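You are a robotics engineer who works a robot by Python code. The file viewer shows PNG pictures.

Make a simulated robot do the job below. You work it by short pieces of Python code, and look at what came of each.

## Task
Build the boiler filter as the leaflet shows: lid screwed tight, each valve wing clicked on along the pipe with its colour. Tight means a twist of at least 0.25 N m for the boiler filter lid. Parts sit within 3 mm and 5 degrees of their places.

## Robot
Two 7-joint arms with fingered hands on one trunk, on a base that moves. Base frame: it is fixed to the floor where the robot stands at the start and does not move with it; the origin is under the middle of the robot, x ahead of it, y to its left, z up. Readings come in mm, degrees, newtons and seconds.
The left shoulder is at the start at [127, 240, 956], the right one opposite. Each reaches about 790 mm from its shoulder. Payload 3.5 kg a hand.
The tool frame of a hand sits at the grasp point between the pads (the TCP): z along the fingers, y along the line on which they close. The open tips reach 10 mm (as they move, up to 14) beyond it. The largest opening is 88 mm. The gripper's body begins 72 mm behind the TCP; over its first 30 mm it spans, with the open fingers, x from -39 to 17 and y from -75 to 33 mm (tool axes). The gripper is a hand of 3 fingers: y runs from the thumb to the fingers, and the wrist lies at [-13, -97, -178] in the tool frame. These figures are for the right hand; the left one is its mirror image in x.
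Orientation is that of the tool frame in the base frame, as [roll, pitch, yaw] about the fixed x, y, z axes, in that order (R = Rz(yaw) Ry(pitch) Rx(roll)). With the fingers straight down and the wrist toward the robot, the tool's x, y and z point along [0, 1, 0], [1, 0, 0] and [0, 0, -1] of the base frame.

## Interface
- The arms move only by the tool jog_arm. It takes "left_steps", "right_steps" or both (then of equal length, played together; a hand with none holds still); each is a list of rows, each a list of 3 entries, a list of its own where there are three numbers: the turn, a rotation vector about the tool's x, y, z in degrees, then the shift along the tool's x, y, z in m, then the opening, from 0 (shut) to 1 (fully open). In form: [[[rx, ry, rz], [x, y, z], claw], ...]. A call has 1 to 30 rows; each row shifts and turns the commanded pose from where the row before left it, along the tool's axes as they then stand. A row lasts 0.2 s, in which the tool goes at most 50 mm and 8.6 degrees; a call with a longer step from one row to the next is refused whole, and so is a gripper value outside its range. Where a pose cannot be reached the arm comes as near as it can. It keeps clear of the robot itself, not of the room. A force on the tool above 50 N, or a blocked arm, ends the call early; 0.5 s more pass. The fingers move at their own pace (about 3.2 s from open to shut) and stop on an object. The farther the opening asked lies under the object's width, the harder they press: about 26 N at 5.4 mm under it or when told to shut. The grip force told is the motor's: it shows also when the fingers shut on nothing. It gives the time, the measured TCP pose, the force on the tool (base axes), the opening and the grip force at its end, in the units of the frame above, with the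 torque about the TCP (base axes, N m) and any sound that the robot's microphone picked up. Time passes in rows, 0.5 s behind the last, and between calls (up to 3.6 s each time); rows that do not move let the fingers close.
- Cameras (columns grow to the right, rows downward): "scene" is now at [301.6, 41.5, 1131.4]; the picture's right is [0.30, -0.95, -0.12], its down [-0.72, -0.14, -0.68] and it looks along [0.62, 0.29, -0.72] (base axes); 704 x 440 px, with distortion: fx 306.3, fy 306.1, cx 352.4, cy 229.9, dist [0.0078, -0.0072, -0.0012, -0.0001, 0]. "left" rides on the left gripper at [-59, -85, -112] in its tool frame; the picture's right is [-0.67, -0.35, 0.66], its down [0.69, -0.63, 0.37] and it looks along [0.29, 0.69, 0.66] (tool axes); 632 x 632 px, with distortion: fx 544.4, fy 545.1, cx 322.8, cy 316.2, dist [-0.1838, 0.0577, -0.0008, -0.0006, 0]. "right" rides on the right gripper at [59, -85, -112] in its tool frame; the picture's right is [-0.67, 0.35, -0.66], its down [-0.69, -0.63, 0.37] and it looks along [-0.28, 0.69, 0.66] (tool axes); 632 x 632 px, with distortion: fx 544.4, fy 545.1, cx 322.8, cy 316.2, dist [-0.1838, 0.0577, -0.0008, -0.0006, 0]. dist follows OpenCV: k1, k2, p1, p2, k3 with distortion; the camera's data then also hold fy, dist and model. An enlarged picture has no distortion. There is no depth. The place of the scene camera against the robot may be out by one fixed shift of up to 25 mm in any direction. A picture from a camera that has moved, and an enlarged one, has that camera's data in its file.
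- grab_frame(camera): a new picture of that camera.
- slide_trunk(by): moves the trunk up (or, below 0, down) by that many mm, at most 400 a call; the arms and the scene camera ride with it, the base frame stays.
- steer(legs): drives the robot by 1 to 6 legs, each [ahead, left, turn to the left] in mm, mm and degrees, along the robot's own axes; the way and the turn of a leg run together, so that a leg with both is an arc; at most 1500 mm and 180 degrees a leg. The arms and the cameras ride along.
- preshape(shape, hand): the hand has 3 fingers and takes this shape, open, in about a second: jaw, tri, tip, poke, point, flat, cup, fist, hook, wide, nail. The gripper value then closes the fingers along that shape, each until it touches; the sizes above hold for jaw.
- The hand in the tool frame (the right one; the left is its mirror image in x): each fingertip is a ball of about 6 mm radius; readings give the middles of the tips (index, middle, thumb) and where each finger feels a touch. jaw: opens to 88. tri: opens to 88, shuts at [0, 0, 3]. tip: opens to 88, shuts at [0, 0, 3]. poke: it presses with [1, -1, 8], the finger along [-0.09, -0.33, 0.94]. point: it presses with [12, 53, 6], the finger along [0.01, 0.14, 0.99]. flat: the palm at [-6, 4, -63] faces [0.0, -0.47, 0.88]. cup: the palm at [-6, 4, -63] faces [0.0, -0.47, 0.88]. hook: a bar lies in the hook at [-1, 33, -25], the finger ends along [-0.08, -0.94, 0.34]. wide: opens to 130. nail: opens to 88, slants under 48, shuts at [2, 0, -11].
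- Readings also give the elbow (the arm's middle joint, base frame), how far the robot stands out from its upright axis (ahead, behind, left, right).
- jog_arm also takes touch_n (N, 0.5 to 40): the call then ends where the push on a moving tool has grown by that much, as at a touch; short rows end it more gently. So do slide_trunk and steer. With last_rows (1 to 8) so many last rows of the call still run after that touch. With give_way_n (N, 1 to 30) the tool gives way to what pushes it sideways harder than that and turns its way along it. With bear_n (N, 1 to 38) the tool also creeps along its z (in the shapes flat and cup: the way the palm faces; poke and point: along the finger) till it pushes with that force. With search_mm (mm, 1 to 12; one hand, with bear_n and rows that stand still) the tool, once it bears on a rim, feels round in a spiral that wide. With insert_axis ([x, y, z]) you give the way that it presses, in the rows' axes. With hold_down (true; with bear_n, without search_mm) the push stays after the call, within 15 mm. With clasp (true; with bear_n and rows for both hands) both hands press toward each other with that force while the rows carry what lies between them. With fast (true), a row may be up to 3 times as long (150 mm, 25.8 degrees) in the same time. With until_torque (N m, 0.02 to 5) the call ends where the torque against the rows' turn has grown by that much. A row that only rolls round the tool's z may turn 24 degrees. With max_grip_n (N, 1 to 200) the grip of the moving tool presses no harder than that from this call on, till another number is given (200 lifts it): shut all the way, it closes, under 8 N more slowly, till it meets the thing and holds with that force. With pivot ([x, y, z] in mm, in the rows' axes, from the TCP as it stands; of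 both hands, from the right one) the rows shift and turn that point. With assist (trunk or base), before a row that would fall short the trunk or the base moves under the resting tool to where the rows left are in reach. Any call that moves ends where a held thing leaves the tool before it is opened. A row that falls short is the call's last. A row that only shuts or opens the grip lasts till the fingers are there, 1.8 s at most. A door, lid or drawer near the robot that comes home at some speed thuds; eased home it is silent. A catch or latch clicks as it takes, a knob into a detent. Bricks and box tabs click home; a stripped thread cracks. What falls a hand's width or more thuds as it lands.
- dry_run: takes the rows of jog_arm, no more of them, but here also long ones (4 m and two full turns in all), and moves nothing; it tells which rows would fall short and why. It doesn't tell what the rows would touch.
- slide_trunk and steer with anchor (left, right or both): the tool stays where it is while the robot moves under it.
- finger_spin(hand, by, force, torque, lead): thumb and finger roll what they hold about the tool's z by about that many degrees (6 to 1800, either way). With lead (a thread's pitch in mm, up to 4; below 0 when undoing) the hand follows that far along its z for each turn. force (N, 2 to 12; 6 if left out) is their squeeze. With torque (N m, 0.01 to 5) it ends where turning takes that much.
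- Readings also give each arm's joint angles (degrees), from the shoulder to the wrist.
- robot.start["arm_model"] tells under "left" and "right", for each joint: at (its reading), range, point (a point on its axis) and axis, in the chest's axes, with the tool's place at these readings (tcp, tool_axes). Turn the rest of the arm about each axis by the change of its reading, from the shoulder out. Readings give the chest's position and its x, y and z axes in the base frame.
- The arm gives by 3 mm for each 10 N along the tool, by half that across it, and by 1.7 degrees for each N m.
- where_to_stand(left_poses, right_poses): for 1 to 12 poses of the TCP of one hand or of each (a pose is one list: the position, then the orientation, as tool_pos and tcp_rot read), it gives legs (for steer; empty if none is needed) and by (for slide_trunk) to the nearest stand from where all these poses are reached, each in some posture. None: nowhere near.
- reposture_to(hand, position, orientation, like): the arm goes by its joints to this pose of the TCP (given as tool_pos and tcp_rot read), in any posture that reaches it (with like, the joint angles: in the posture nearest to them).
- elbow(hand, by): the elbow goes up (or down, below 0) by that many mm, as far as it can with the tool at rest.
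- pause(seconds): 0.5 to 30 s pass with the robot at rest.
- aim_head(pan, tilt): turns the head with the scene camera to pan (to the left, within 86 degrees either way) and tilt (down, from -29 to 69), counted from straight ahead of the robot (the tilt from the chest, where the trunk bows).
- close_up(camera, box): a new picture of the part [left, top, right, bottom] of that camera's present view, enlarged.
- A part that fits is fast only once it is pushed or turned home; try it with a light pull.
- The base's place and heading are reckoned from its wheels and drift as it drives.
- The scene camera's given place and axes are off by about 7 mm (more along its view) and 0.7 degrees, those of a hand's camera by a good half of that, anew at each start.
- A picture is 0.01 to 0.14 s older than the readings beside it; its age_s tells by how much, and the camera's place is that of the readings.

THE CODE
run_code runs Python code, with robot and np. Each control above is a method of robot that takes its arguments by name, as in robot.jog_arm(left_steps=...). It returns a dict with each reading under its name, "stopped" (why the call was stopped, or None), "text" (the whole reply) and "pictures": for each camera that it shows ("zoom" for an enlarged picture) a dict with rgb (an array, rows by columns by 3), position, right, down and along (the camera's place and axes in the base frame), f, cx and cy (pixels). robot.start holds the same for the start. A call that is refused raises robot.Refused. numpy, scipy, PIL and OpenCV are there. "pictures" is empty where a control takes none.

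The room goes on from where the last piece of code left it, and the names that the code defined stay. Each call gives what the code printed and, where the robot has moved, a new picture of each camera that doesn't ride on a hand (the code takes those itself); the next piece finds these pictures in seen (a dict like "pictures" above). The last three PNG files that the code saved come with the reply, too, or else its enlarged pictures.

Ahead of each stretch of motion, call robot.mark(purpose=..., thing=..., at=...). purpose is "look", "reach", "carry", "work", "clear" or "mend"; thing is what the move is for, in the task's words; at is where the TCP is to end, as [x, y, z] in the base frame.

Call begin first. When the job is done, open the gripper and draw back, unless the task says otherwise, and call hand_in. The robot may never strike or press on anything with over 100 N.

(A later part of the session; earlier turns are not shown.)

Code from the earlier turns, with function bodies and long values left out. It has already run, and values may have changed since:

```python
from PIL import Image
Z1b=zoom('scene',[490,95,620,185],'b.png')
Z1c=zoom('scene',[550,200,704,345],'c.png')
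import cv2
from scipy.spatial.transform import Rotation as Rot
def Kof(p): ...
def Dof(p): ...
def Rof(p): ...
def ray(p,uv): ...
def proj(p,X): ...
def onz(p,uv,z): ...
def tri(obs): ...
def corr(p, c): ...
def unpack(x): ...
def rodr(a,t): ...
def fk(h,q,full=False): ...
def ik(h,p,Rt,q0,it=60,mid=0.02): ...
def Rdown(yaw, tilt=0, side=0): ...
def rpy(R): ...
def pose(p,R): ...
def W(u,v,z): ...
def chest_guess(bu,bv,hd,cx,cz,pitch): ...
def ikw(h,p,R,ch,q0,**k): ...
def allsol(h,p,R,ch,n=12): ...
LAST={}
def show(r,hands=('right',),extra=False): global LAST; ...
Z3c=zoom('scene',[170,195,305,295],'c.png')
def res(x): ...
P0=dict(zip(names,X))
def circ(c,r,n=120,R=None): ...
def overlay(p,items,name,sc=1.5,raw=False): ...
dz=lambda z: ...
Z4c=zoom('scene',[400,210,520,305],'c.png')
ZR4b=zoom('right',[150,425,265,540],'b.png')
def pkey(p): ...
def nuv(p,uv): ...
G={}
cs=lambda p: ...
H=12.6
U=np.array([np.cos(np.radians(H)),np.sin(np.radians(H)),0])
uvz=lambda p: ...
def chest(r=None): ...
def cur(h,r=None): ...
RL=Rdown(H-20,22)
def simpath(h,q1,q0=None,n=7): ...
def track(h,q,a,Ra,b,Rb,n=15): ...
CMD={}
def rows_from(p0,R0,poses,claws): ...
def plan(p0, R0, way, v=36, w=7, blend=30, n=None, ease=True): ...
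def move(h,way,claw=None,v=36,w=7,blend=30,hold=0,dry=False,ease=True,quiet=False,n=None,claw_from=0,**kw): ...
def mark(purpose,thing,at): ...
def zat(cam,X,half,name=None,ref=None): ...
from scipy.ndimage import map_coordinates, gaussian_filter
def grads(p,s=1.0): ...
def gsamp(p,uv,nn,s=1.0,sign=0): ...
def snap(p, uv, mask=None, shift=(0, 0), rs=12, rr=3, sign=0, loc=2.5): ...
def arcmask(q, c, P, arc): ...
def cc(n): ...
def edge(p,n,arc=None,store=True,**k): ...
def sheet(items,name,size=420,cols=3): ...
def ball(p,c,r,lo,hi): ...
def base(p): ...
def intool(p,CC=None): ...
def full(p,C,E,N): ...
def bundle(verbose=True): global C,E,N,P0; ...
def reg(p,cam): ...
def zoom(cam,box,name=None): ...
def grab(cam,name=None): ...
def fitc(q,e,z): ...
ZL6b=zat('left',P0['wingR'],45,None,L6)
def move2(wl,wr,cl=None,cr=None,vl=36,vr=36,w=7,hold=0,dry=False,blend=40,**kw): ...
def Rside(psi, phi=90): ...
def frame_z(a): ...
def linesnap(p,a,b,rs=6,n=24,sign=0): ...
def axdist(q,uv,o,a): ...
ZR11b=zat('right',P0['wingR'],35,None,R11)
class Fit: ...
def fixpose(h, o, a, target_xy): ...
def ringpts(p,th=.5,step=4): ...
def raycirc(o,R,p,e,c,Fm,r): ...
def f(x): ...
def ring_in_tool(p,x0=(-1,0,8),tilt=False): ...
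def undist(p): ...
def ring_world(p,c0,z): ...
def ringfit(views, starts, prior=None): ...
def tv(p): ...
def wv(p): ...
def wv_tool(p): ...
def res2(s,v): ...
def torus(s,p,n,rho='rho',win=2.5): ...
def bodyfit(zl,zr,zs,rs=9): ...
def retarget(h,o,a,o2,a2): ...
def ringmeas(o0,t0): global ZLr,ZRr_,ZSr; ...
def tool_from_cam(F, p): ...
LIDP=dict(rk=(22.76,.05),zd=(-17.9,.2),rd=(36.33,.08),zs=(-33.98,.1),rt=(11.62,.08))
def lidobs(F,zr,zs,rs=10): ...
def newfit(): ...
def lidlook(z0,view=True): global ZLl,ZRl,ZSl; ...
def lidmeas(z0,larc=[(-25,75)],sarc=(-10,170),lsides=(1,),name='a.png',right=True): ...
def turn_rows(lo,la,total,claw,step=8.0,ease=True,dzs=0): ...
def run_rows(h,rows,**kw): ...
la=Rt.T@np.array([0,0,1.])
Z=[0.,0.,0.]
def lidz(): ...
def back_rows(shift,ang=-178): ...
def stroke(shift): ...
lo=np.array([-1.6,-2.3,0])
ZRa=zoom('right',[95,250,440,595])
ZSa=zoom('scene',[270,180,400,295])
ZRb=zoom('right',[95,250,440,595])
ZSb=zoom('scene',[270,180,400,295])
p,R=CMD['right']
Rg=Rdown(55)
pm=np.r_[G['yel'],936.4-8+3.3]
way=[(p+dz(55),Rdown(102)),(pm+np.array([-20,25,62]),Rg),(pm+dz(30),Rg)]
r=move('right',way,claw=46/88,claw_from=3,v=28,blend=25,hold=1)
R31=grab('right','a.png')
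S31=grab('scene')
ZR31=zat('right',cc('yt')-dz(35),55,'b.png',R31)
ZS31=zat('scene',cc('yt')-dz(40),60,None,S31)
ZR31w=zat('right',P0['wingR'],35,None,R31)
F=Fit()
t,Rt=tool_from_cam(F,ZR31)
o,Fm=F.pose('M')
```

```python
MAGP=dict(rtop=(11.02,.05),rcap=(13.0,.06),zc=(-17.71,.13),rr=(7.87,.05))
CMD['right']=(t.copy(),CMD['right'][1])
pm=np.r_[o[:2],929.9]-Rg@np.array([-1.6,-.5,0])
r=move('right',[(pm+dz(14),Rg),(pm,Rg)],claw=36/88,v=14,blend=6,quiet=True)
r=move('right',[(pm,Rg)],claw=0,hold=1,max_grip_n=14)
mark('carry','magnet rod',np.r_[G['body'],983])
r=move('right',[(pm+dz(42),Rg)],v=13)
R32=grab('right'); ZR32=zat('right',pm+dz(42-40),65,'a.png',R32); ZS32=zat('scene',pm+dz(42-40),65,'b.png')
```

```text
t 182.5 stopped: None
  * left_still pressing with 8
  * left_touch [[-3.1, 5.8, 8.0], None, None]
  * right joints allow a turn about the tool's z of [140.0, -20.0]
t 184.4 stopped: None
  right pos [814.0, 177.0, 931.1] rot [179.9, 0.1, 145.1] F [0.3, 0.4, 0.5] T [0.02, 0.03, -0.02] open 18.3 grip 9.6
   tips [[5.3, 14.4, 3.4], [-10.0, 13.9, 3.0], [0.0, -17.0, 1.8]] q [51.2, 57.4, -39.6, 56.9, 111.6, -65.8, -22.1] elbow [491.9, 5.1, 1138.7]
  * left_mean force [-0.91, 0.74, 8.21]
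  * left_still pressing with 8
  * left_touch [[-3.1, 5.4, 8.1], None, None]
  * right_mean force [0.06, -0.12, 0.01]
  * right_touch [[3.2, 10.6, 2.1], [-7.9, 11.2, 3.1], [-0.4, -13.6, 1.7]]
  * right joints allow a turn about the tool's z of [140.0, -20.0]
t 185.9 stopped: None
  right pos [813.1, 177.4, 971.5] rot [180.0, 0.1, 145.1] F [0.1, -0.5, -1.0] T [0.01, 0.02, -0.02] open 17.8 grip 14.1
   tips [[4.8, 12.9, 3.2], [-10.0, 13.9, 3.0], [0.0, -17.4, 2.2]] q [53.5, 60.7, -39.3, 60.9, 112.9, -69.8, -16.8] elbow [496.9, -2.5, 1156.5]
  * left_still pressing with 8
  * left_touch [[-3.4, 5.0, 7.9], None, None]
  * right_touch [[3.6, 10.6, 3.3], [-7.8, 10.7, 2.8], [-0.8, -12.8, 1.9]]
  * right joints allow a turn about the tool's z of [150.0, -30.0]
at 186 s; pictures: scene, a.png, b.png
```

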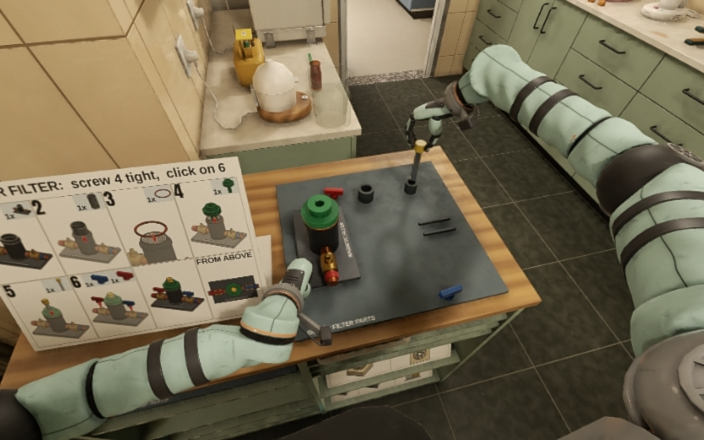

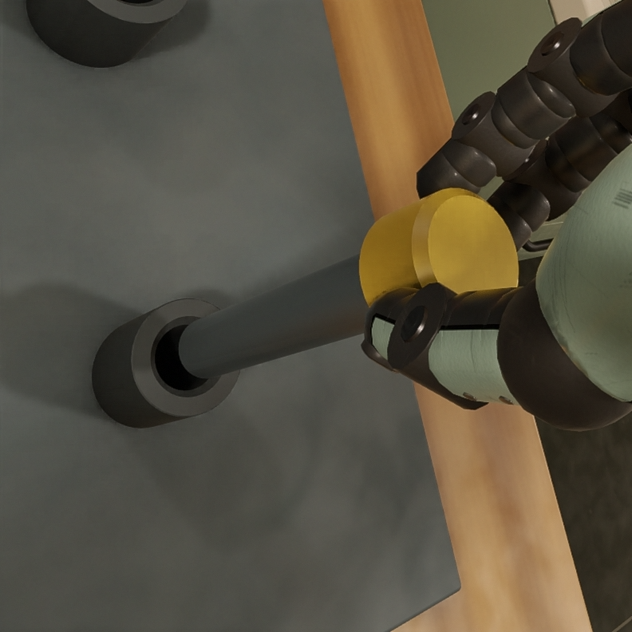

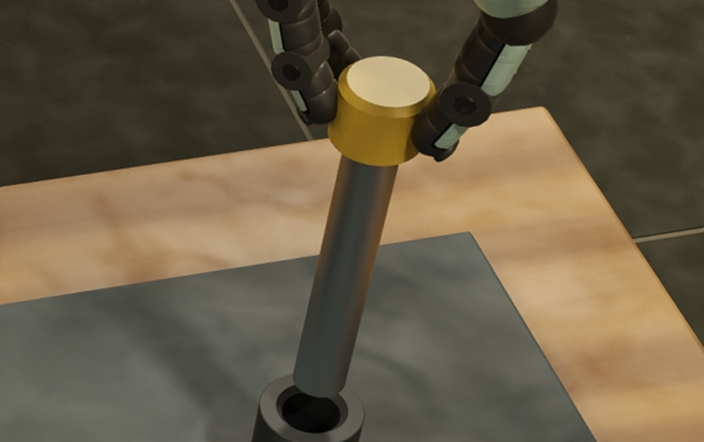

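```python
Ri=Rdown(80); bxy=np.array([639.,393.9]); pb=np.r_[bxy,1084.]-Ri@np.array([-1.6,-1.5,0])
p=CMD['right'][0]
way=[(p+np.array([-35,40,100]),Rdown(60)),(pb+np.array([6,-8,22]),Ri),(pb,Ri)]
r=move('right',way,v=24,blend=50,hold=1)
R33=grab('right'); S33=grab('scene'); ZR33=zat('right',np.r_[bxy,985],42,'a.png',R33); ZR33b=zat('right',np.r_[bxy,1060],45,None,R33); ZL33=zoom('left',[0,0,200,200],'b.png'); ZS33=zat('scene',np.r_[bxy,1020],70,'c.png',S33)
```

```text
t 190.0 stopped: None
  right pos [638.1, 395.7, 1084.7] rot [-179.8, 0.0, 170.3] F [-0.8, 0.5, -2.5] T [-0.02, 0.01, -0.03] open 17.8 grip 14.2
   tips [[4.8, 12.9, 3.2], [-10.0, 13.9, 3.0], [0.0, -17.4, 2.2]] q [69.1, 57.7, -48.4, 100.1, 112.3, -78.6, 14.9] elbow [521.7, 40.3, 1201.6]
  * left_still pressing with 8
  * left_touch [[-2.7, 5.5, 8.5], None, None]
  * right_touch [[2.9, 11.0, 2.5], [-7.9, 11.0, 3.2], [-1.3, -12.6, 1.7]]
  * right joints allow a turn about the tool's z of [150.0, -70.0]
at 190 s; pictures: scene, a.png, b.png, c.png
```

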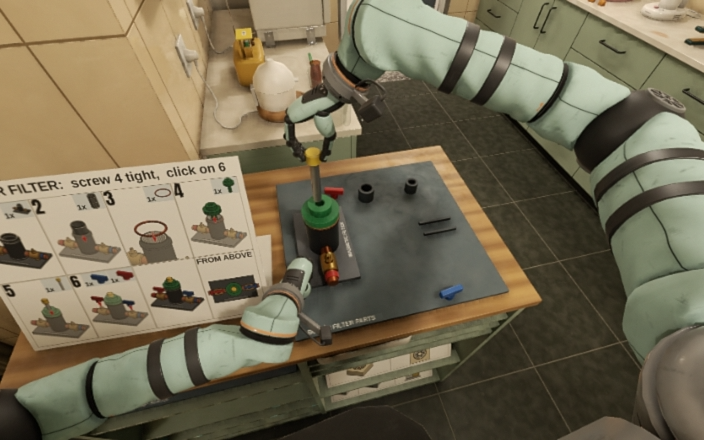

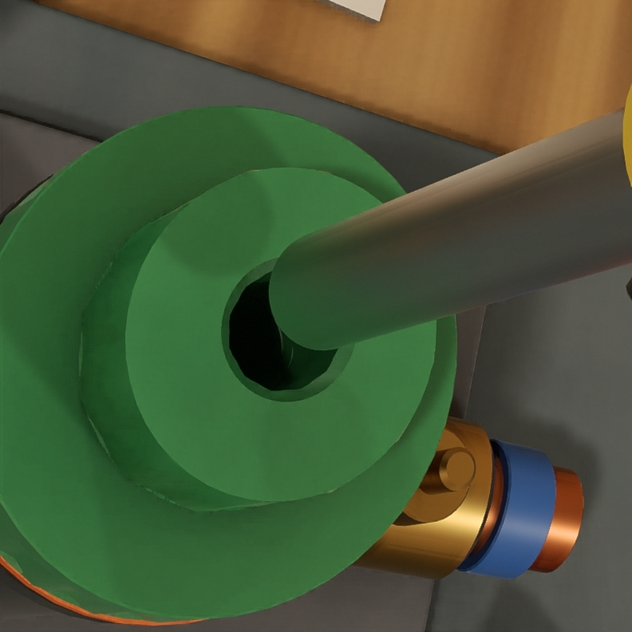

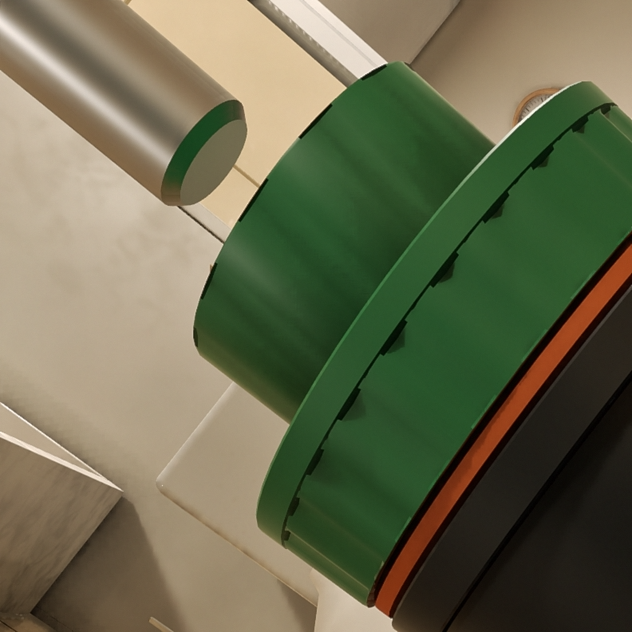

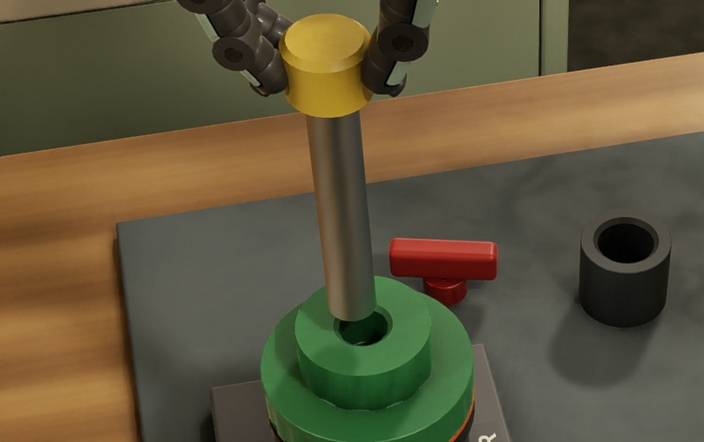

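```python
F=Fit(); F.par(**LIDP); F.par(**MAGP); F.par(ze=(-106.5,2),rk2=(22.9,.3)); F.obj('L',np.r_[bxy,970.63],(0,0,0),st=0); F.obj('M',np.r_[bxy,1091],st=3)
F.circle(ZR33,'L',0,'rk',[(-165,155)],rs=16,rr=2); F.circle(ZS33,'L',0,'rk',(-150,150),rs=6,rr=1)
F.seg(ZL33,'L','rk2',(210,365),(283,417));F.seg(ZL33,'L','rk2',(415,74),(485,137));F.seg(ZL33,'M','rr',(10,78),(150,190));F.seg(ZL33,'M','rr',(135,7),(228,91))
F.seg(ZR33,'M','rr',(320,231),(610,117));F.seg(ZR33,'M','rr',(360,343),(615,269));F.line(ZS33,'M',-35,-100,'rr',rs=12)
F.cp(ZL33,'M','ze','rr',[(162,190),(172,155),(200,120),(232,100)]);F.cp(ZR33,'M','ze','rr',[(283,250),(269,285),(280,325),(320,349)])
F.solve(False); F.ob=[o for o in F.ob if len(o[5])>6]
F.circle(ZR33,'L','zd','rd',[(-150,-90)],rs=4,rr=1);F.circle(ZL33,'L',0,'rk2',(-70,70),rs=8,rr=1)
F.circle(ZL33,'M','ze','rr',(-70,70),rs=2,rr=1);F.circle(ZR33,'M','ze','rr',(-70,70),rs=2,rr=1)
F.circle(ZR33b,'M','zc','rcap',(-80,30),rs=6,rr=1);F.circle(ZS33,'M','zc','rcap',(-70,70),rs=5,rr=1)
F.solve(); F.view('a.png',350,4); o,Fm=F.pose('M'); tip=o+Fm[:,2]*(F.v['ze']-2); print('tip offset',tip-F.pose('L')[0])
```

```text
rk=22.77(0.04), zd=-18.05(0.21), rd=36.32(0.07), zs=-33.98(0.10), rt=11.62(0.08), rtop=11.02(0.05), rcap=13.00(0.06), zc=-17.71(0.13), rr=7.86(0.03), ze=-106.69(0.33), rk2=22.62(0.12), M.x=638.38(0.23), M.y=395.95(0.15), M.z=1089.68(0.33), M.tx=0.83(0.13), M.ty=-0.14(0.09), r_0=-0.87(0.15), r_1=1.54(0.16), r_2=-0.51(0.42), s_0=-0.94(0.69), s_1=-0.35(0.12), s_2=-0.61(0.75), l_0=-0.59(0.99), l_1=-1.05(0.10), l_2=0.53(0.24)
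rms []
tip offset [-2.2   2.31 10.36]
at 190 s; pictures: a.png
```

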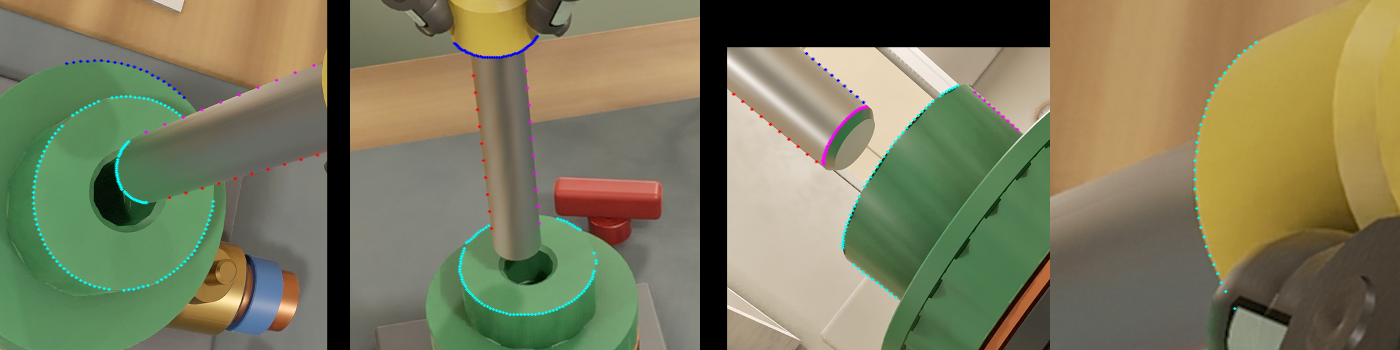

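```python
p1,R1=retarget('right',tip,Fm[:,2],np.r_[bxy,tip[2]],[0,0,1]); print(p1-CMD['right'][0])
r=move('right',[(p1-dz(5),R1),(p1-dz(103),R1)],v=5,blend=2,touch_n=6)
ZL34=zoom('left',[0,0,200,200],'b.png'); ZR34=zat('right',np.r_[bxy,975],42,'a.png'); ZS34=zat('scene',np.r_[bxy,975],60,'c.png')
```

```text
[ 0.69 -2.07  0.01]
t 195.1 stopped: None
  right pos [637.5, 394.1, 982.7] rot [180.0, 0.8, 170.1] F [0.4, -0.2, 3.3] T [-0.03, -0.01, 0.01] open 17.9 grip 14.0
   tips [[4.8, 12.9, 3.2], [-8.9, 14.1, 2.8], [-1.1, -17.8, 1.5]] q [57.7, 53.6, -50.3, 99.0, 99.0, -68.9, 7.9] elbow [506.1, 37.2, 1143.6]
  * left_still pressing with 8
  * left_touch [[-3.1, 5.2, 8.7], None, None]
  * right_touch [[2.8, 10.2, 3.0], [-7.5, 10.3, 3.0], [-1.0, -13.6, 2.5]]
  * right joints allow a turn about the tool's z of [110.0, -100.0]
at 195 s; pictures: scene, b.png, a.png, c.png
```

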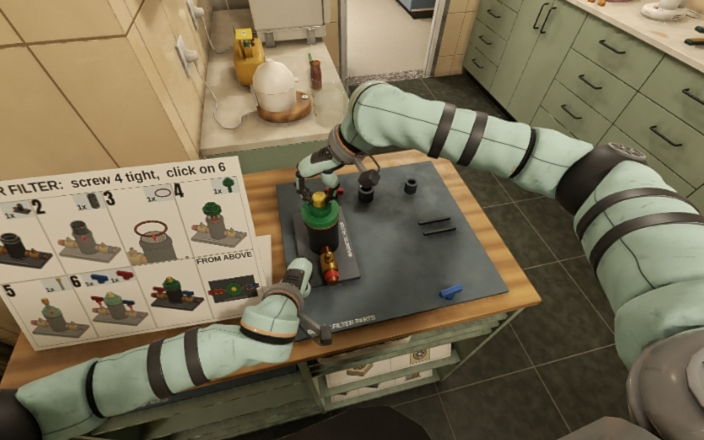

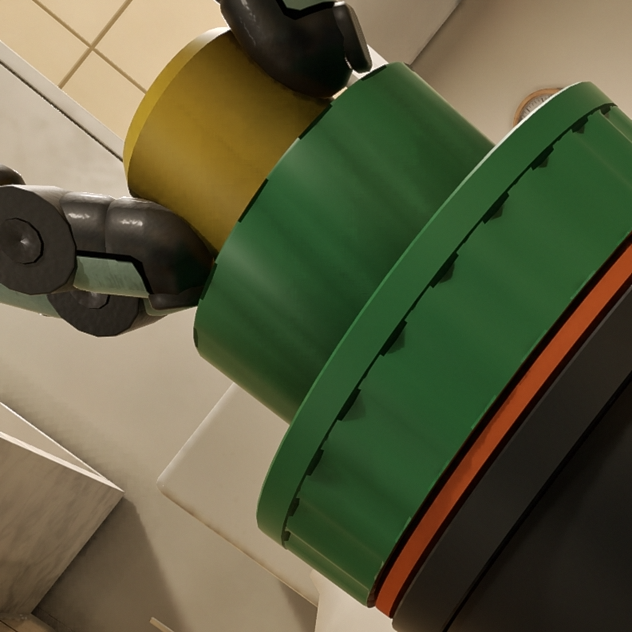

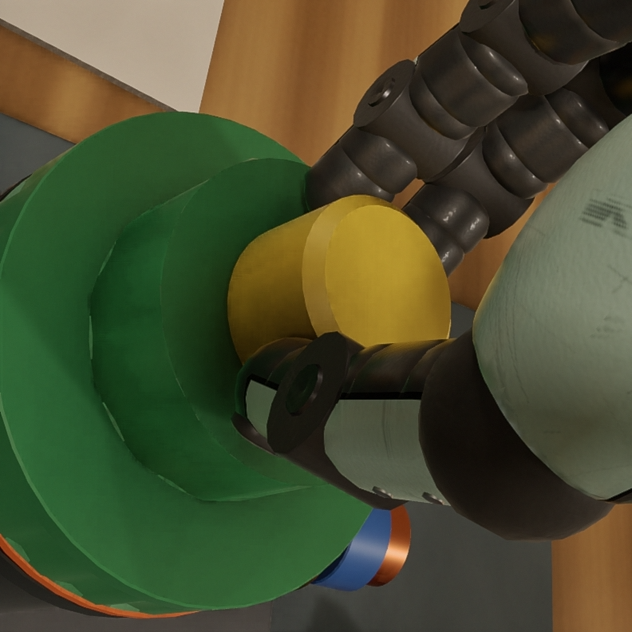

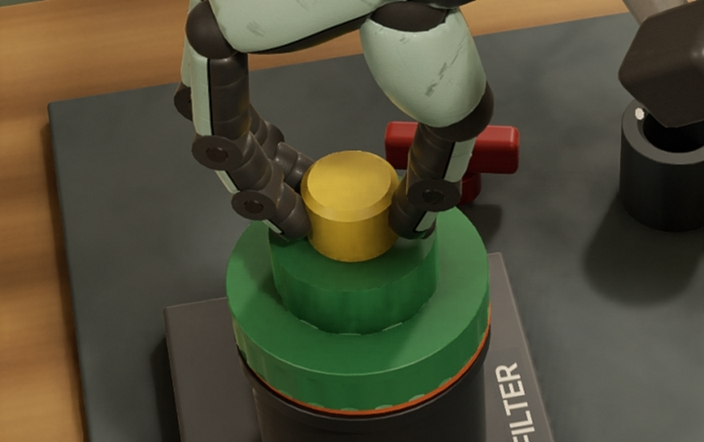

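```python
def boxpts(c,yaw,L,Wd,Hh,R=None,n=14):
    # c: centre of the top face
    R=Rot.from_euler('z',yaw,degrees=True).as_matrix() if R is None else R; t=np.linspace(-.5,.5,n); P=[]
    for a in(-.5,.5):
        for b in(0,-1):
            P+=[[L*x,Wd*a,Hh*b] for x in np.linspace(-.5,.5,2*n)]+[[L*a,Wd*x,Hh*b] for x in t[::2]]
        for b in(-.5,.5): P+=[[L*a,Wd*b,Hh*(x-.5)] for x in t[::2]]
    return np.array(c)+np.array(P)@R.T
def wingpts(c,yaw,L=47,Wd=12,Hb=14,Ht=26,rh=9.5): return [boxpts(c,yaw,L,Wd,Hb),circ(np.array(c)-dz(Ht),rh,40)]
wr_=np.array([792.5,374,854.]); wb_=np.array([513.5,138,854.])
sheet([(p,[proj(cs(p),P) for P in wingpts(wr_,87)]) for p in (ZR4b,ZL6b,ZR11b,ZR31w,ZS33,Z1b)],'a.png')
sheet([(p,[proj(cs(p),P) for P in wingpts(wb_,113)]) for p in (Z1c,Z3c,Z4c)],'b.png')
```

```text
at 195 s; pictures: a.png, b.png
```

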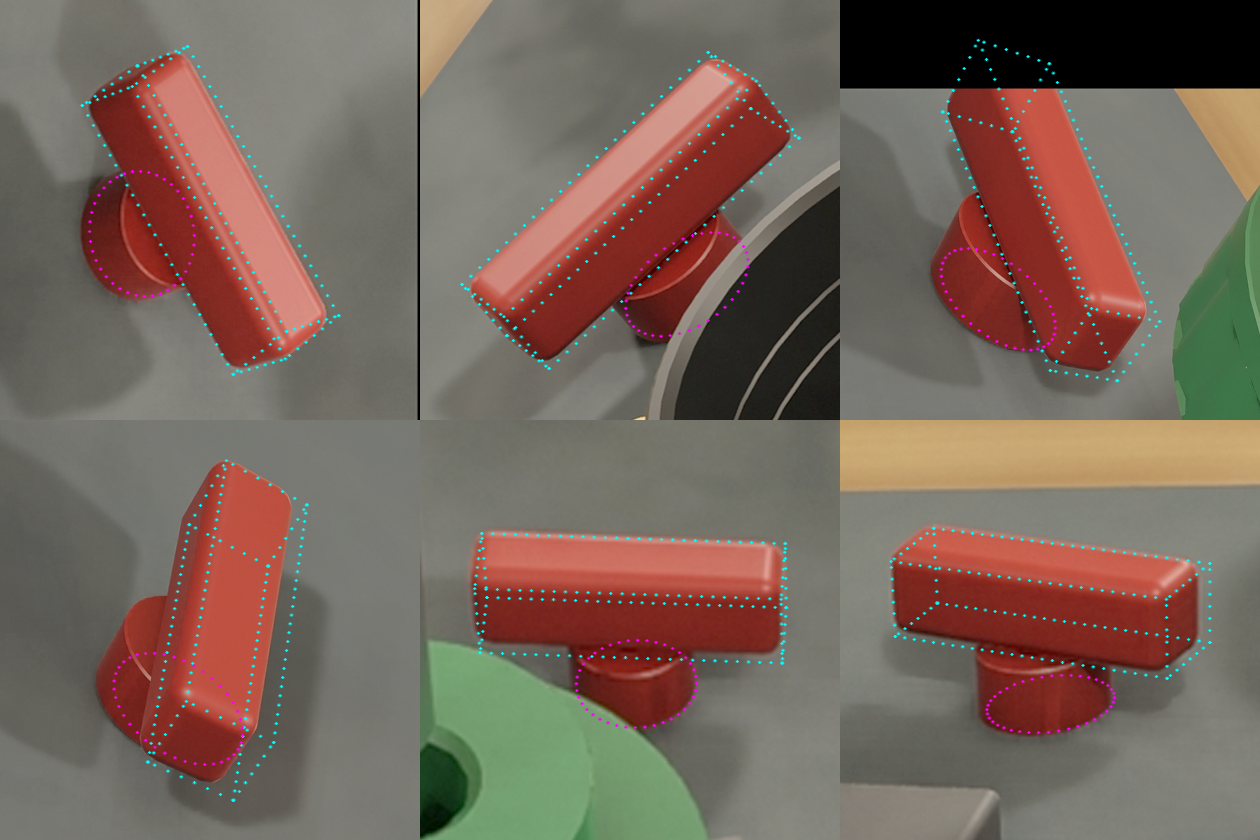

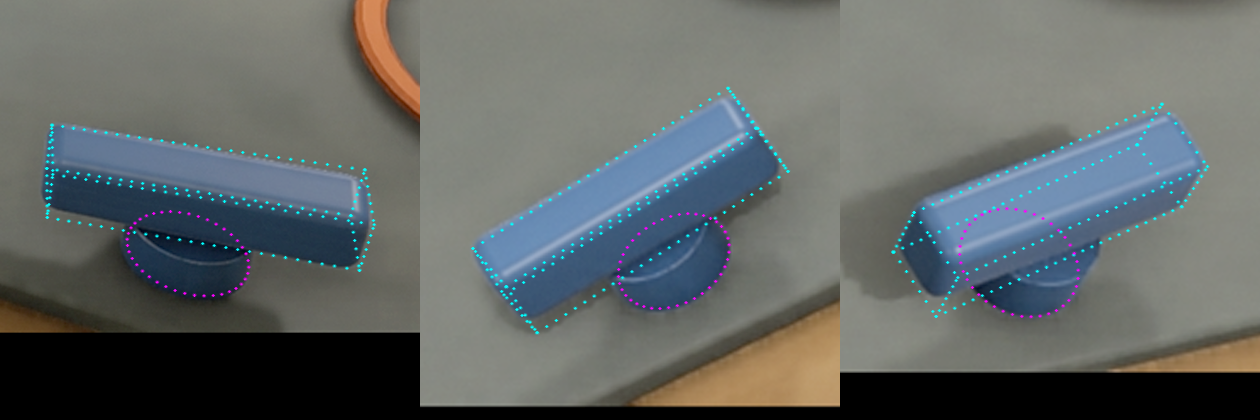

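```python
mark('clear','magnet rod',CMD['right'][0]+dz(30))
r=move('right',[CMD['right']],claw=38/88,quiet=True)
wr_=np.array([792.0,374.7,854.]); Rg=Rdown(-3,-5); pw=wr_-dz(7)-Rg@np.array([-1.2,-.5,3.0])
p,R=CMD['right']; CMD['left']=cur('left'); pl_,Rl_=CMD['left']
wl=[(pl_+dz(28)-U*6,RL),(W(530,320,905),RL)]
wr=[(p+dz(30),Rdown(76)),(pw+np.array([-30,0,150]),Rdown(10,-3)),(pw+dz(50),Rg)]
move2(wl,wr,cr=32/88,dry=True,blend=25)
q,e1,e2,el=track('right',LAST['right_joint angles'],p,R,pw,Rg); print(q,e1,el)
mark('reach','red valve wing',pw)
r=move2(wl,wr,cr=38/88,vr=28,blend=25,hold=1)
R35=grab('right','a.png'); L35=grab('left','b.png'); S35=grab('scene'); ZS35=zoom('scene',[255,135,415,235],'c.png')
```

```text
t 197.6 stopped: None
  * left_mean force [-0.22, 0.23, 8.2]
  * left_still pressing with 8
  * left_touch [[-3.5, 4.9, 7.9], None, None]
  * right_mean force [-0.15, 0.09, 0.15]
  * right joints allow a turn about the tool's z of [110.0, -100.0]
15 every row is in reach
left fingertips at the last pose, as now bent (base frame): [[452.0, 426.0, 901.0], [432.0, 437.0, 938.0], [433.0, 424.0, 933.0]]
right fingertips at the last pose, as now bent (base frame): [[816.0, 379.0, 894.0], [816.0, 364.0, 893.0], [766.0, 377.0, 899.0]]
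[ 62.88  26.54 -56.21  48.68  56.15 -73.    82.33] 3.0212691549237007e-13 [ 509.99  172.39 1098.79]
t 202.0 stopped: None
  left pos [447.6, 428.2, 902.0] rot [158.6, -0.1, 82.7] F [-0.9, 0.4, 0.3] T [0.04, -0.01, 0.02] open 0.0 grip 0.0
   tips [[-1.3, -0.2, 2.6], [7.8, -2.4, -40.6], [-4.6, -1.6, -34.2]] q [39.3, 26.7, -76.7, 126.7, 14.7, -97.1, 99.5] elbow [219.5, 733.1, 998.6]
  right pos [792.5, 376.2, 900.5] rot [-175.0, -0.1, 87.2] F [0.0, -0.5, 0.3] T [0.04, -0.03, -0.04] open 35.4 grip 0.1
   tips [[5.9, 24.1, 3.0], [-9.8, 25.0, 4.0], [0.2, -25.6, 3.2]] q [67.4, 33.9, -61.7, 59.6, 65.4, -79.8, 88.8] elbow [523.2, 151.4, 1133.7]
  * left joints allow a turn about the tool's z of [140.0, -60.0]
  * right joints allow a turn about the tool's z of [40.0, -70.0]
at 202 s; pictures: scene, a.png, b.png, c.png
```

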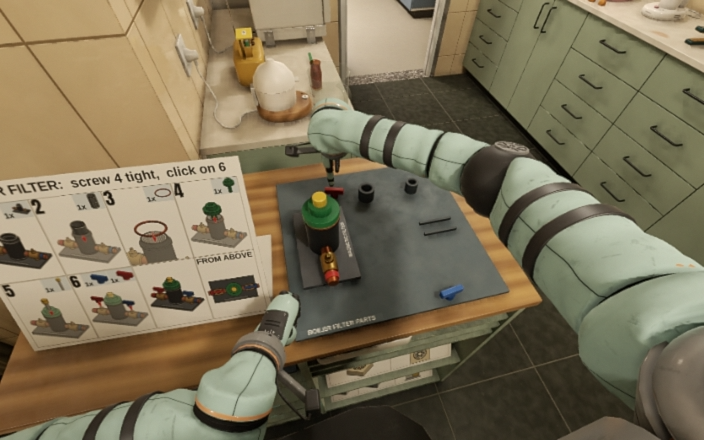

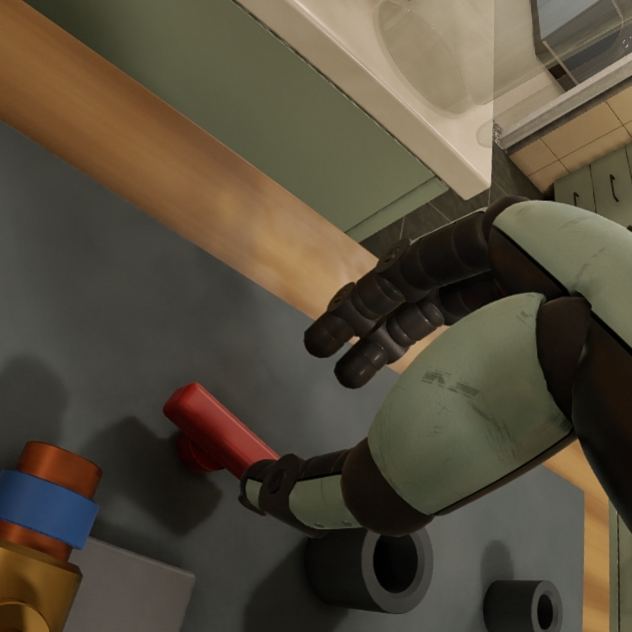

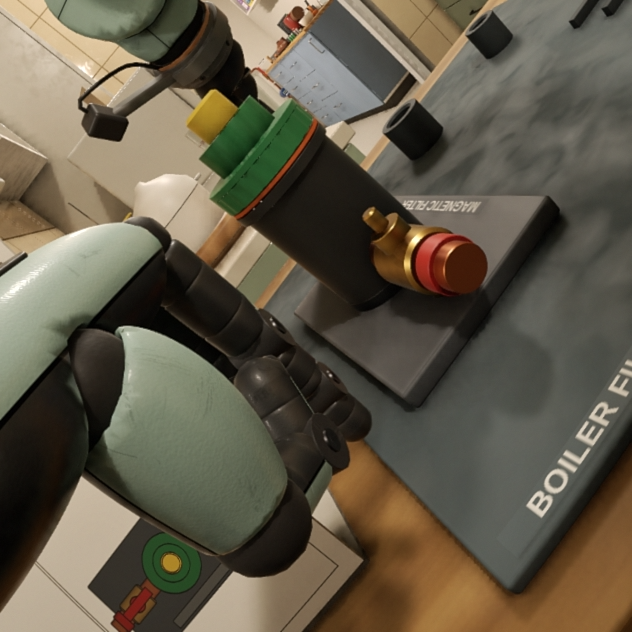

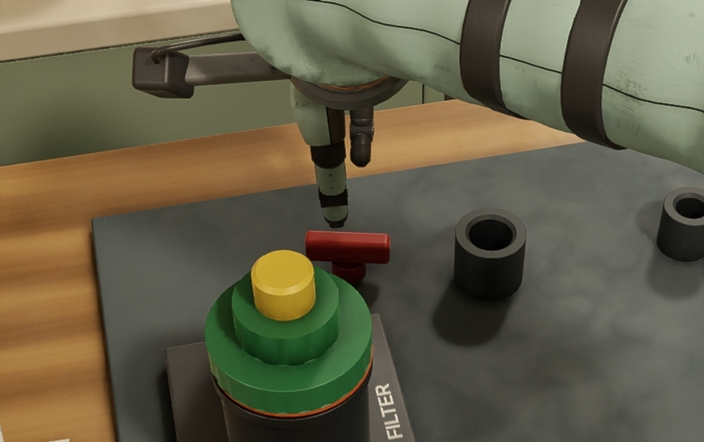

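```python
ZR35=zat('right',wr_-dz(10),38,None,R35); ZS35b=zoom('scene',[270,180,400,295]); ZL35=zat('left',P0['stemR'],35,None,L35)
WP=dict(wL=(47,1),wW=(12,1),wH=(14,1),wT=(26,1),wr=(2,.7),hr=(9.5,.7),hh=(10,1.5))
def wframe(s,n,v=None):
    v=v or s.v; o,Fm=s.pose(n,v); a=Fm[:,2]; y=np.radians(v[n+'.yaw']); x=np.array([np.cos(y),np.sin(y),0]); x=x-a*(x@a); x/=np.linalg.norm(x)
    return o,np.array([x,np.cross(a,x),a]).T     # origin: hub bottom centre
def wsdf(P,v):
    q=np.abs(P-[0,0,v['wT']-v['wH']/2])-(np.array([v['wL'],v['wW'],v['wH']])/2-v['wr'])
    d1=np.linalg.norm(np.maximum(q,0),axis=-1)+np.minimum(q.max(-1),0)-v['wr']
    q=np.stack([np.hypot(P[...,0],P[...,1])-v['hr']+.4,np.abs(P[...,2]-v['hh']/2)-v['hh']/2+.4],-1)
    d2=np.linalg.norm(np.maximum(q,0),axis=-1)+np.minimum(q.max(-1),0)-.4
    return np.minimum(d1,d2)
def wres(s,p,n,e,v):
    c,R=s.cam(p,v); o,Wm=wframe(s,n,v); d=np.c_[(e-[p['cx'],p['cy']])/p['f'],np.ones(len(e))]@R.T@Wm; d/=np.linalg.norm(d,axis=1)[:,None]; c=(c-o)@Wm
    t0=d@(np.array([0,0,14.])-c); T=t0[:,None]+np.arange(-30,30.1,1.)
    i=wsdf(c+T[...,None]*d[:,None],v).argmin(1); T=T[np.arange(len(e)),i][:,None]+np.linspace(-1,1,41)
    return wsdf(c+T[...,None]*d[:,None],v).min(1)
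def res3(s,v):
    obs=s.ob; out=[]
    for ob in obs:
        if ob[0]=='w': out.append(wres(s,ob[1],ob[2],ob[5],v)*2)
        else: s.ob=[ob]; out+=res2(s,v)
    s.ob=obs; return out
Fit.res=res3
def wingedges(p,col):
    if '_gw'+col in p: return p['_gw'+col]
    im=gaussian_filter(p['rgb'].astype(np.float32),(1,1,0))
    s=(im[...,0]-im[...,1])/(im[...,0]+im[...,1]+20)/.16 if col=='r' else (im[...,2]-im[...,0])/(im[...,2]+im[...,0]+20)/.09
    m=(s>1).astype(np.uint8); m=cv2.morphologyEx(m,cv2.MORPH_CLOSE,np.ones((5,5),np.uint8)); out=[]; Hh,Ww=m.shape
    for c in cv2.findContours(m,cv2.RETR_EXTERNAL,cv2.CHAIN_APPROX_NONE)[0]:
        if len(c)<60: continue
        c=gaussian_filter(c[:,0].astype(float),(3,0),mode='wrap'); t=np.roll(c,-2,0)-np.roll(c,2,0); nn=np.c_[t[:,1],-t[:,0]]; nn/=np.linalg.norm(nn,axis=1)[:,None]+1e-9
        k=max(3,len(c)//120); c,nn=c[::k],nn[::k]; ok=(c.min(1)>5)&(c[:,0]<Ww-6)&(c[:,1]<Hh-6); c,nn=c[ok],nn[ok]
        o=np.arange(-3,3.01,.1); M=gsamp(p,c[:,None]+o[None,:,None]*nn[:,None],nn[:,None]); i=M.argmax(1); ok=(i>0)&(i<len(o)-1)
        out.append((c+o[i][:,None]*nn)[ok])
    p['_gw'+col]=np.vstack(out); return p['_gw'+col]
def wingobs(F,ps,n,col,lim):
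    F.ob=[o for o in F.ob if not(o[0]=='w' and o[2]==n)]
    for p in ps:
        F.cam(p); e=wingedges(p,col); d=wres(F,p,n,e,F.v); F.ob.append(['w',p,n,None,'wing',e[np.abs(d)<lim],None])
def wingfit(F,ps,n,col,lims=(2.5,.8,.4),pr=True):
    for i,l in enumerate(lims): wingobs(F,ps,n,col,l); F.solve(pr and i==len(lims)-1)
F=Fit(); F.par(**WP); F.obj('W',np.r_[wr_[:2],828],(2,2,1),st=0); F.par(**{'W.yaw':(87,3)})
wingfit(F,[ZR4b,ZL6b,ZR11b,ZR31w,ZS35b,ZR35],'W','r'); F.view('a.png',380)
t,Rt=tool_from_cam(F,ZR35); print(t,cur('right')[0],CMD['right'][0])
```

```text
wL=47.75(0.17), wW=11.96(0.15), wH=16.01(0.25), wT=28.28(0.20), wr=3.00(0.24), hr=9.97(0.07), hh=12.21(0.44), W.x=791.09(0.61), W.y=374.38(0.45), W.z=828.23(0.66), W.yaw=86.46(0.13), r_0=0.05(0.63), r_1=-0.29(0.50), r_2=-0.15(0.82), l_0=0.15(0.73), l_1=0.04(0.49), l_2=0.07(0.67), r_0=-0.08(0.59), r_1=0.36(0.63), r_2=0.37(0.61), r_0=0.65(0.57), r_1=0.65(0.78), r_2=0.51(0.70), s_0=-1.34(1.01), s_1=-0.25(0.46), s_2=-0.30(0.90), r_0=0.36(0.57), r_1=-0.34(0.51), r_2=-0.88(0.75)
rms [('rw', 'wing', 0.16), ('sw', 'wing', 0.38)]
[792.29 376.48 899.2 ] [792.5 376.2 900.5] [792.82 375.86 899.95]
at 202 s; pictures: a.png
```

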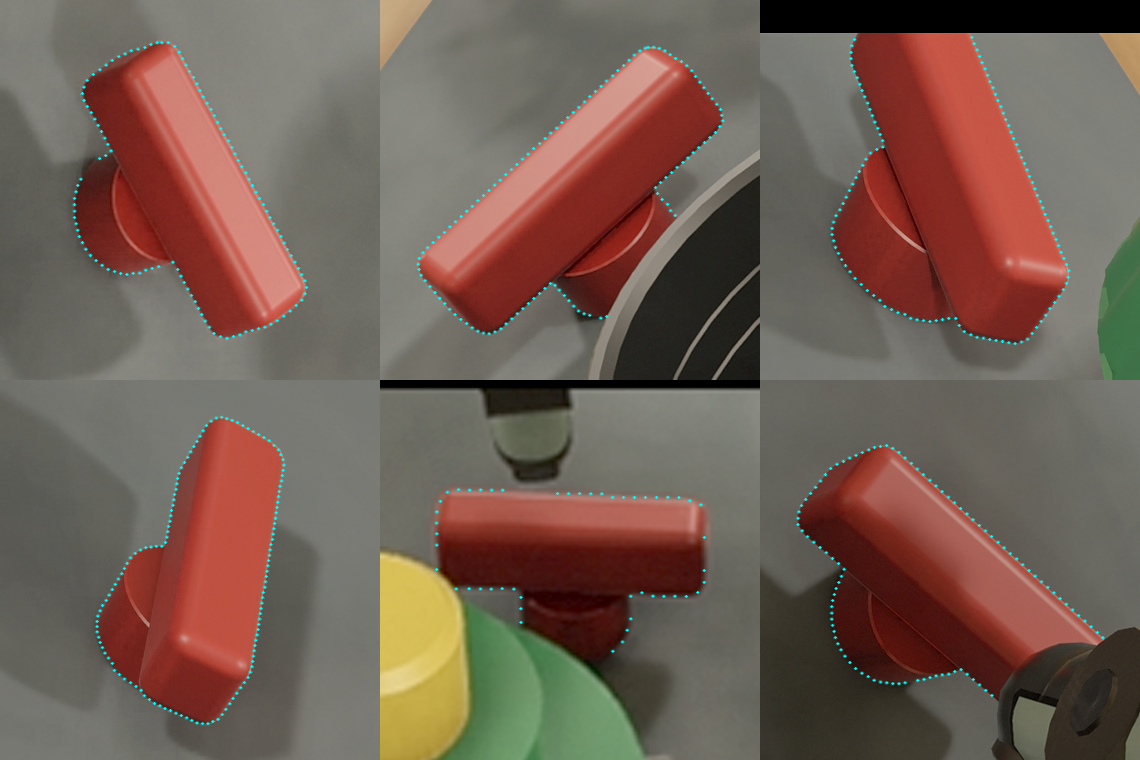

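```python
WP=dict(wL=(47.75,0),wW=(11.96,0),wH=(16.0,0),wT=(28.2,0),wr=(3,0),hr=(9.97,0),hh=(12.2,0))
CMD['right']=(t+dz(.3),CMD['right'][1]); Rg=Rdown(-3.5,-2)
pw=F.pose('W')[0]+dz(20.0)-Rg@np.array([-1.0,-.8,3.0])
r=move('right',[(pw+dz(22),Rg),(pw,Rg)],claw=24/88,v=14,blend=6)
if r['stopped'] is None and np.linalg.norm(r['right_force'])<3:
    r=move('right',[(pw,Rg)],claw=0,hold=2,max_grip_n=24)
R36=grab('right'); ZR36=zoom('right',[190,300,420,530],'a.png'); ZS36=zoom('scene',[255,135,415,235],'c.png')
```

```text
t 203.7 stopped: None
  right pos [792.6, 374.4, 851.6] rot [-178.0, 0.0, 86.9] F [0.3, -0.2, -0.3] T [0.0, 0.04, -0.02] open 22.3 grip 0.1
   tips [[4.9, 17.4, 2.6], [-9.5, 17.2, 4.6], [0.0, -19.4, 3.1]] q [63.8, 30.8, -64.1, 55.8, 56.4, -72.0, 90.4] elbow [517.7, 156.4, 1106.6]
  * right joints allow a turn about the tool's z of [30.0, -70.0]
t 205.2 stopped: None
  right pos [793.0, 374.9, 851.8] rot [-178.0, -0.1, 86.9] F [0.6, -0.5, -0.7] T [0.0, -0.03, -0.01] open 5.6 grip 24.4
   tips [[5.5, 8.7, 2.7], [-7.3, 8.8, 3.9], [0.4, -9.1, 2.1]] q [63.9, 30.7, -64.0, 55.7, 56.4, -72.0, 90.3] elbow [518.1, 156.2, 1106.5]
  * left_mean force [0.04, 0.38, 0.18]
  * right_mean force [0.12, -0.04, 0.19]
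  * right_touch [[6.2, 6.6, 3.0], [-6.9, 6.9, 3.9], [1.1, -6.2, 1.9]]
  * right joints allow a turn about the tool's z of [30.0, -70.0]
at 205 s; pictures: scene, a.png, c.png
```

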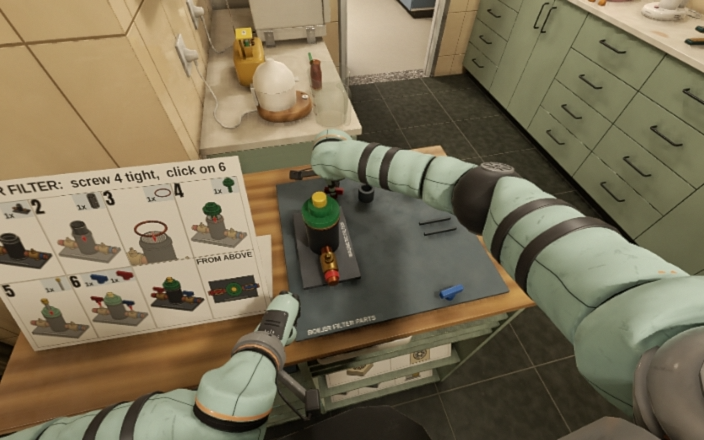

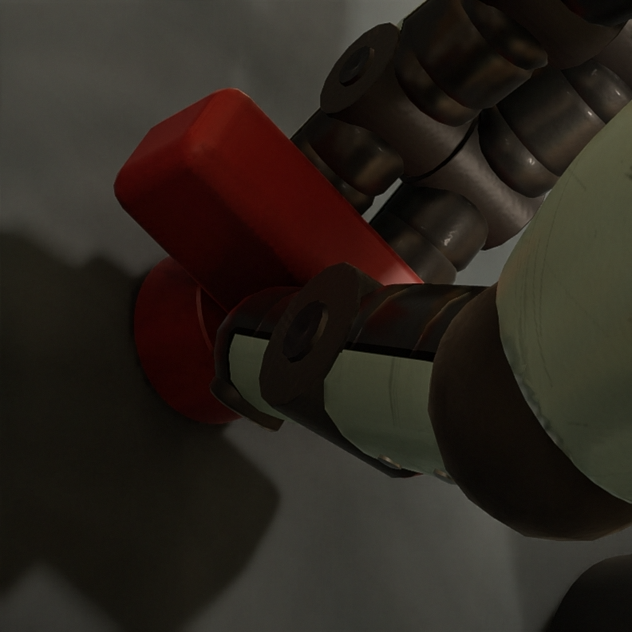

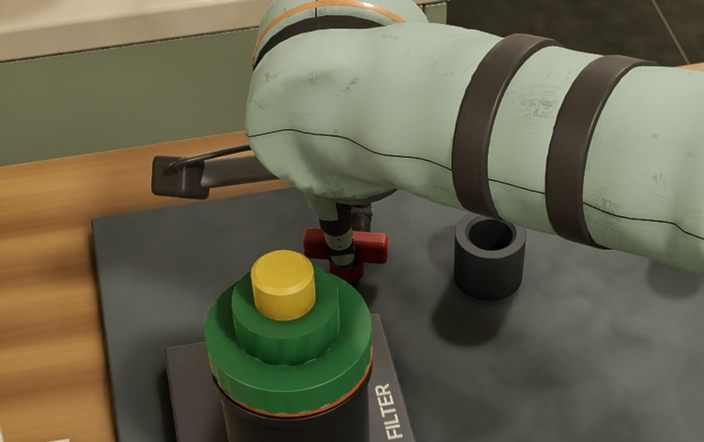

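```python
sR=P0['stemR']+np.array([.7,-.5,0]); sB=P0['stemB']+np.array([.7,-.5,0]); print(sR,sB,np.degrees(np.arctan2(*(sB-sR)[[1,0]])))
Ri=Rdown(H+90,-1); pb=sR+dz(8)-Ri@np.array([-.8,-.5,23.3])
mark('carry','red valve wing',pb-dz(18))
way=[(pw+dz(75),Rg),(W(775,135,955),Rdown(35)),(W(645,135,950),Rdown(80)),(W(631,220,940),Ri),(pb,Ri)]
move('right',way,v=28,dry=True)
r=move('right',way,v=28,blend=40,hold=1)
def winglook(st):
    global ZRw,ZLw,ZSw
    ZRw=zat('right',st+dz(14),40,'a.png'); ZLw=zat('left',st+dz(10),38,'b.png'); ZSw=zat('scene',st+dz(5),60,'c.png')
winglook(sR)
```

```text
[570.66 379.01 896.5 ] [707.47 409.32 896.49] 12.48901606695463
21 every row is in reach
right fingertips at the last pose, as now bent (base frame): [[562.0, 386.0, 924.0], [575.0, 389.0, 923.0], [571.0, 370.0, 925.0]]
t 209.8 stopped: None
  right pos [569.4, 379.4, 928.4] rot [-179.0, -0.2, -167.3] F [-0.7, 0.7, 0.0] T [-0.02, 0.02, 0.04] open 6.0 grip 24.7
   tips [[5.5, 8.7, 2.7], [-7.3, 9.4, 3.2], [1.4, -8.6, 1.6]] q [56.6, 56.6, -60.9, 103.7, 109.5, -63.0, -17.3] elbow [504.7, 21.0, 1142.5]
  * right_touch [[5.8, 5.8, 2.4], [-6.6, 4.8, 2.9], [1.6, -5.9, 1.8]]
  * right joints allow a turn about the tool's z of [120.0, -230.0]
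at 210 s; pictures: scene, a.png, b.png, c.png
```

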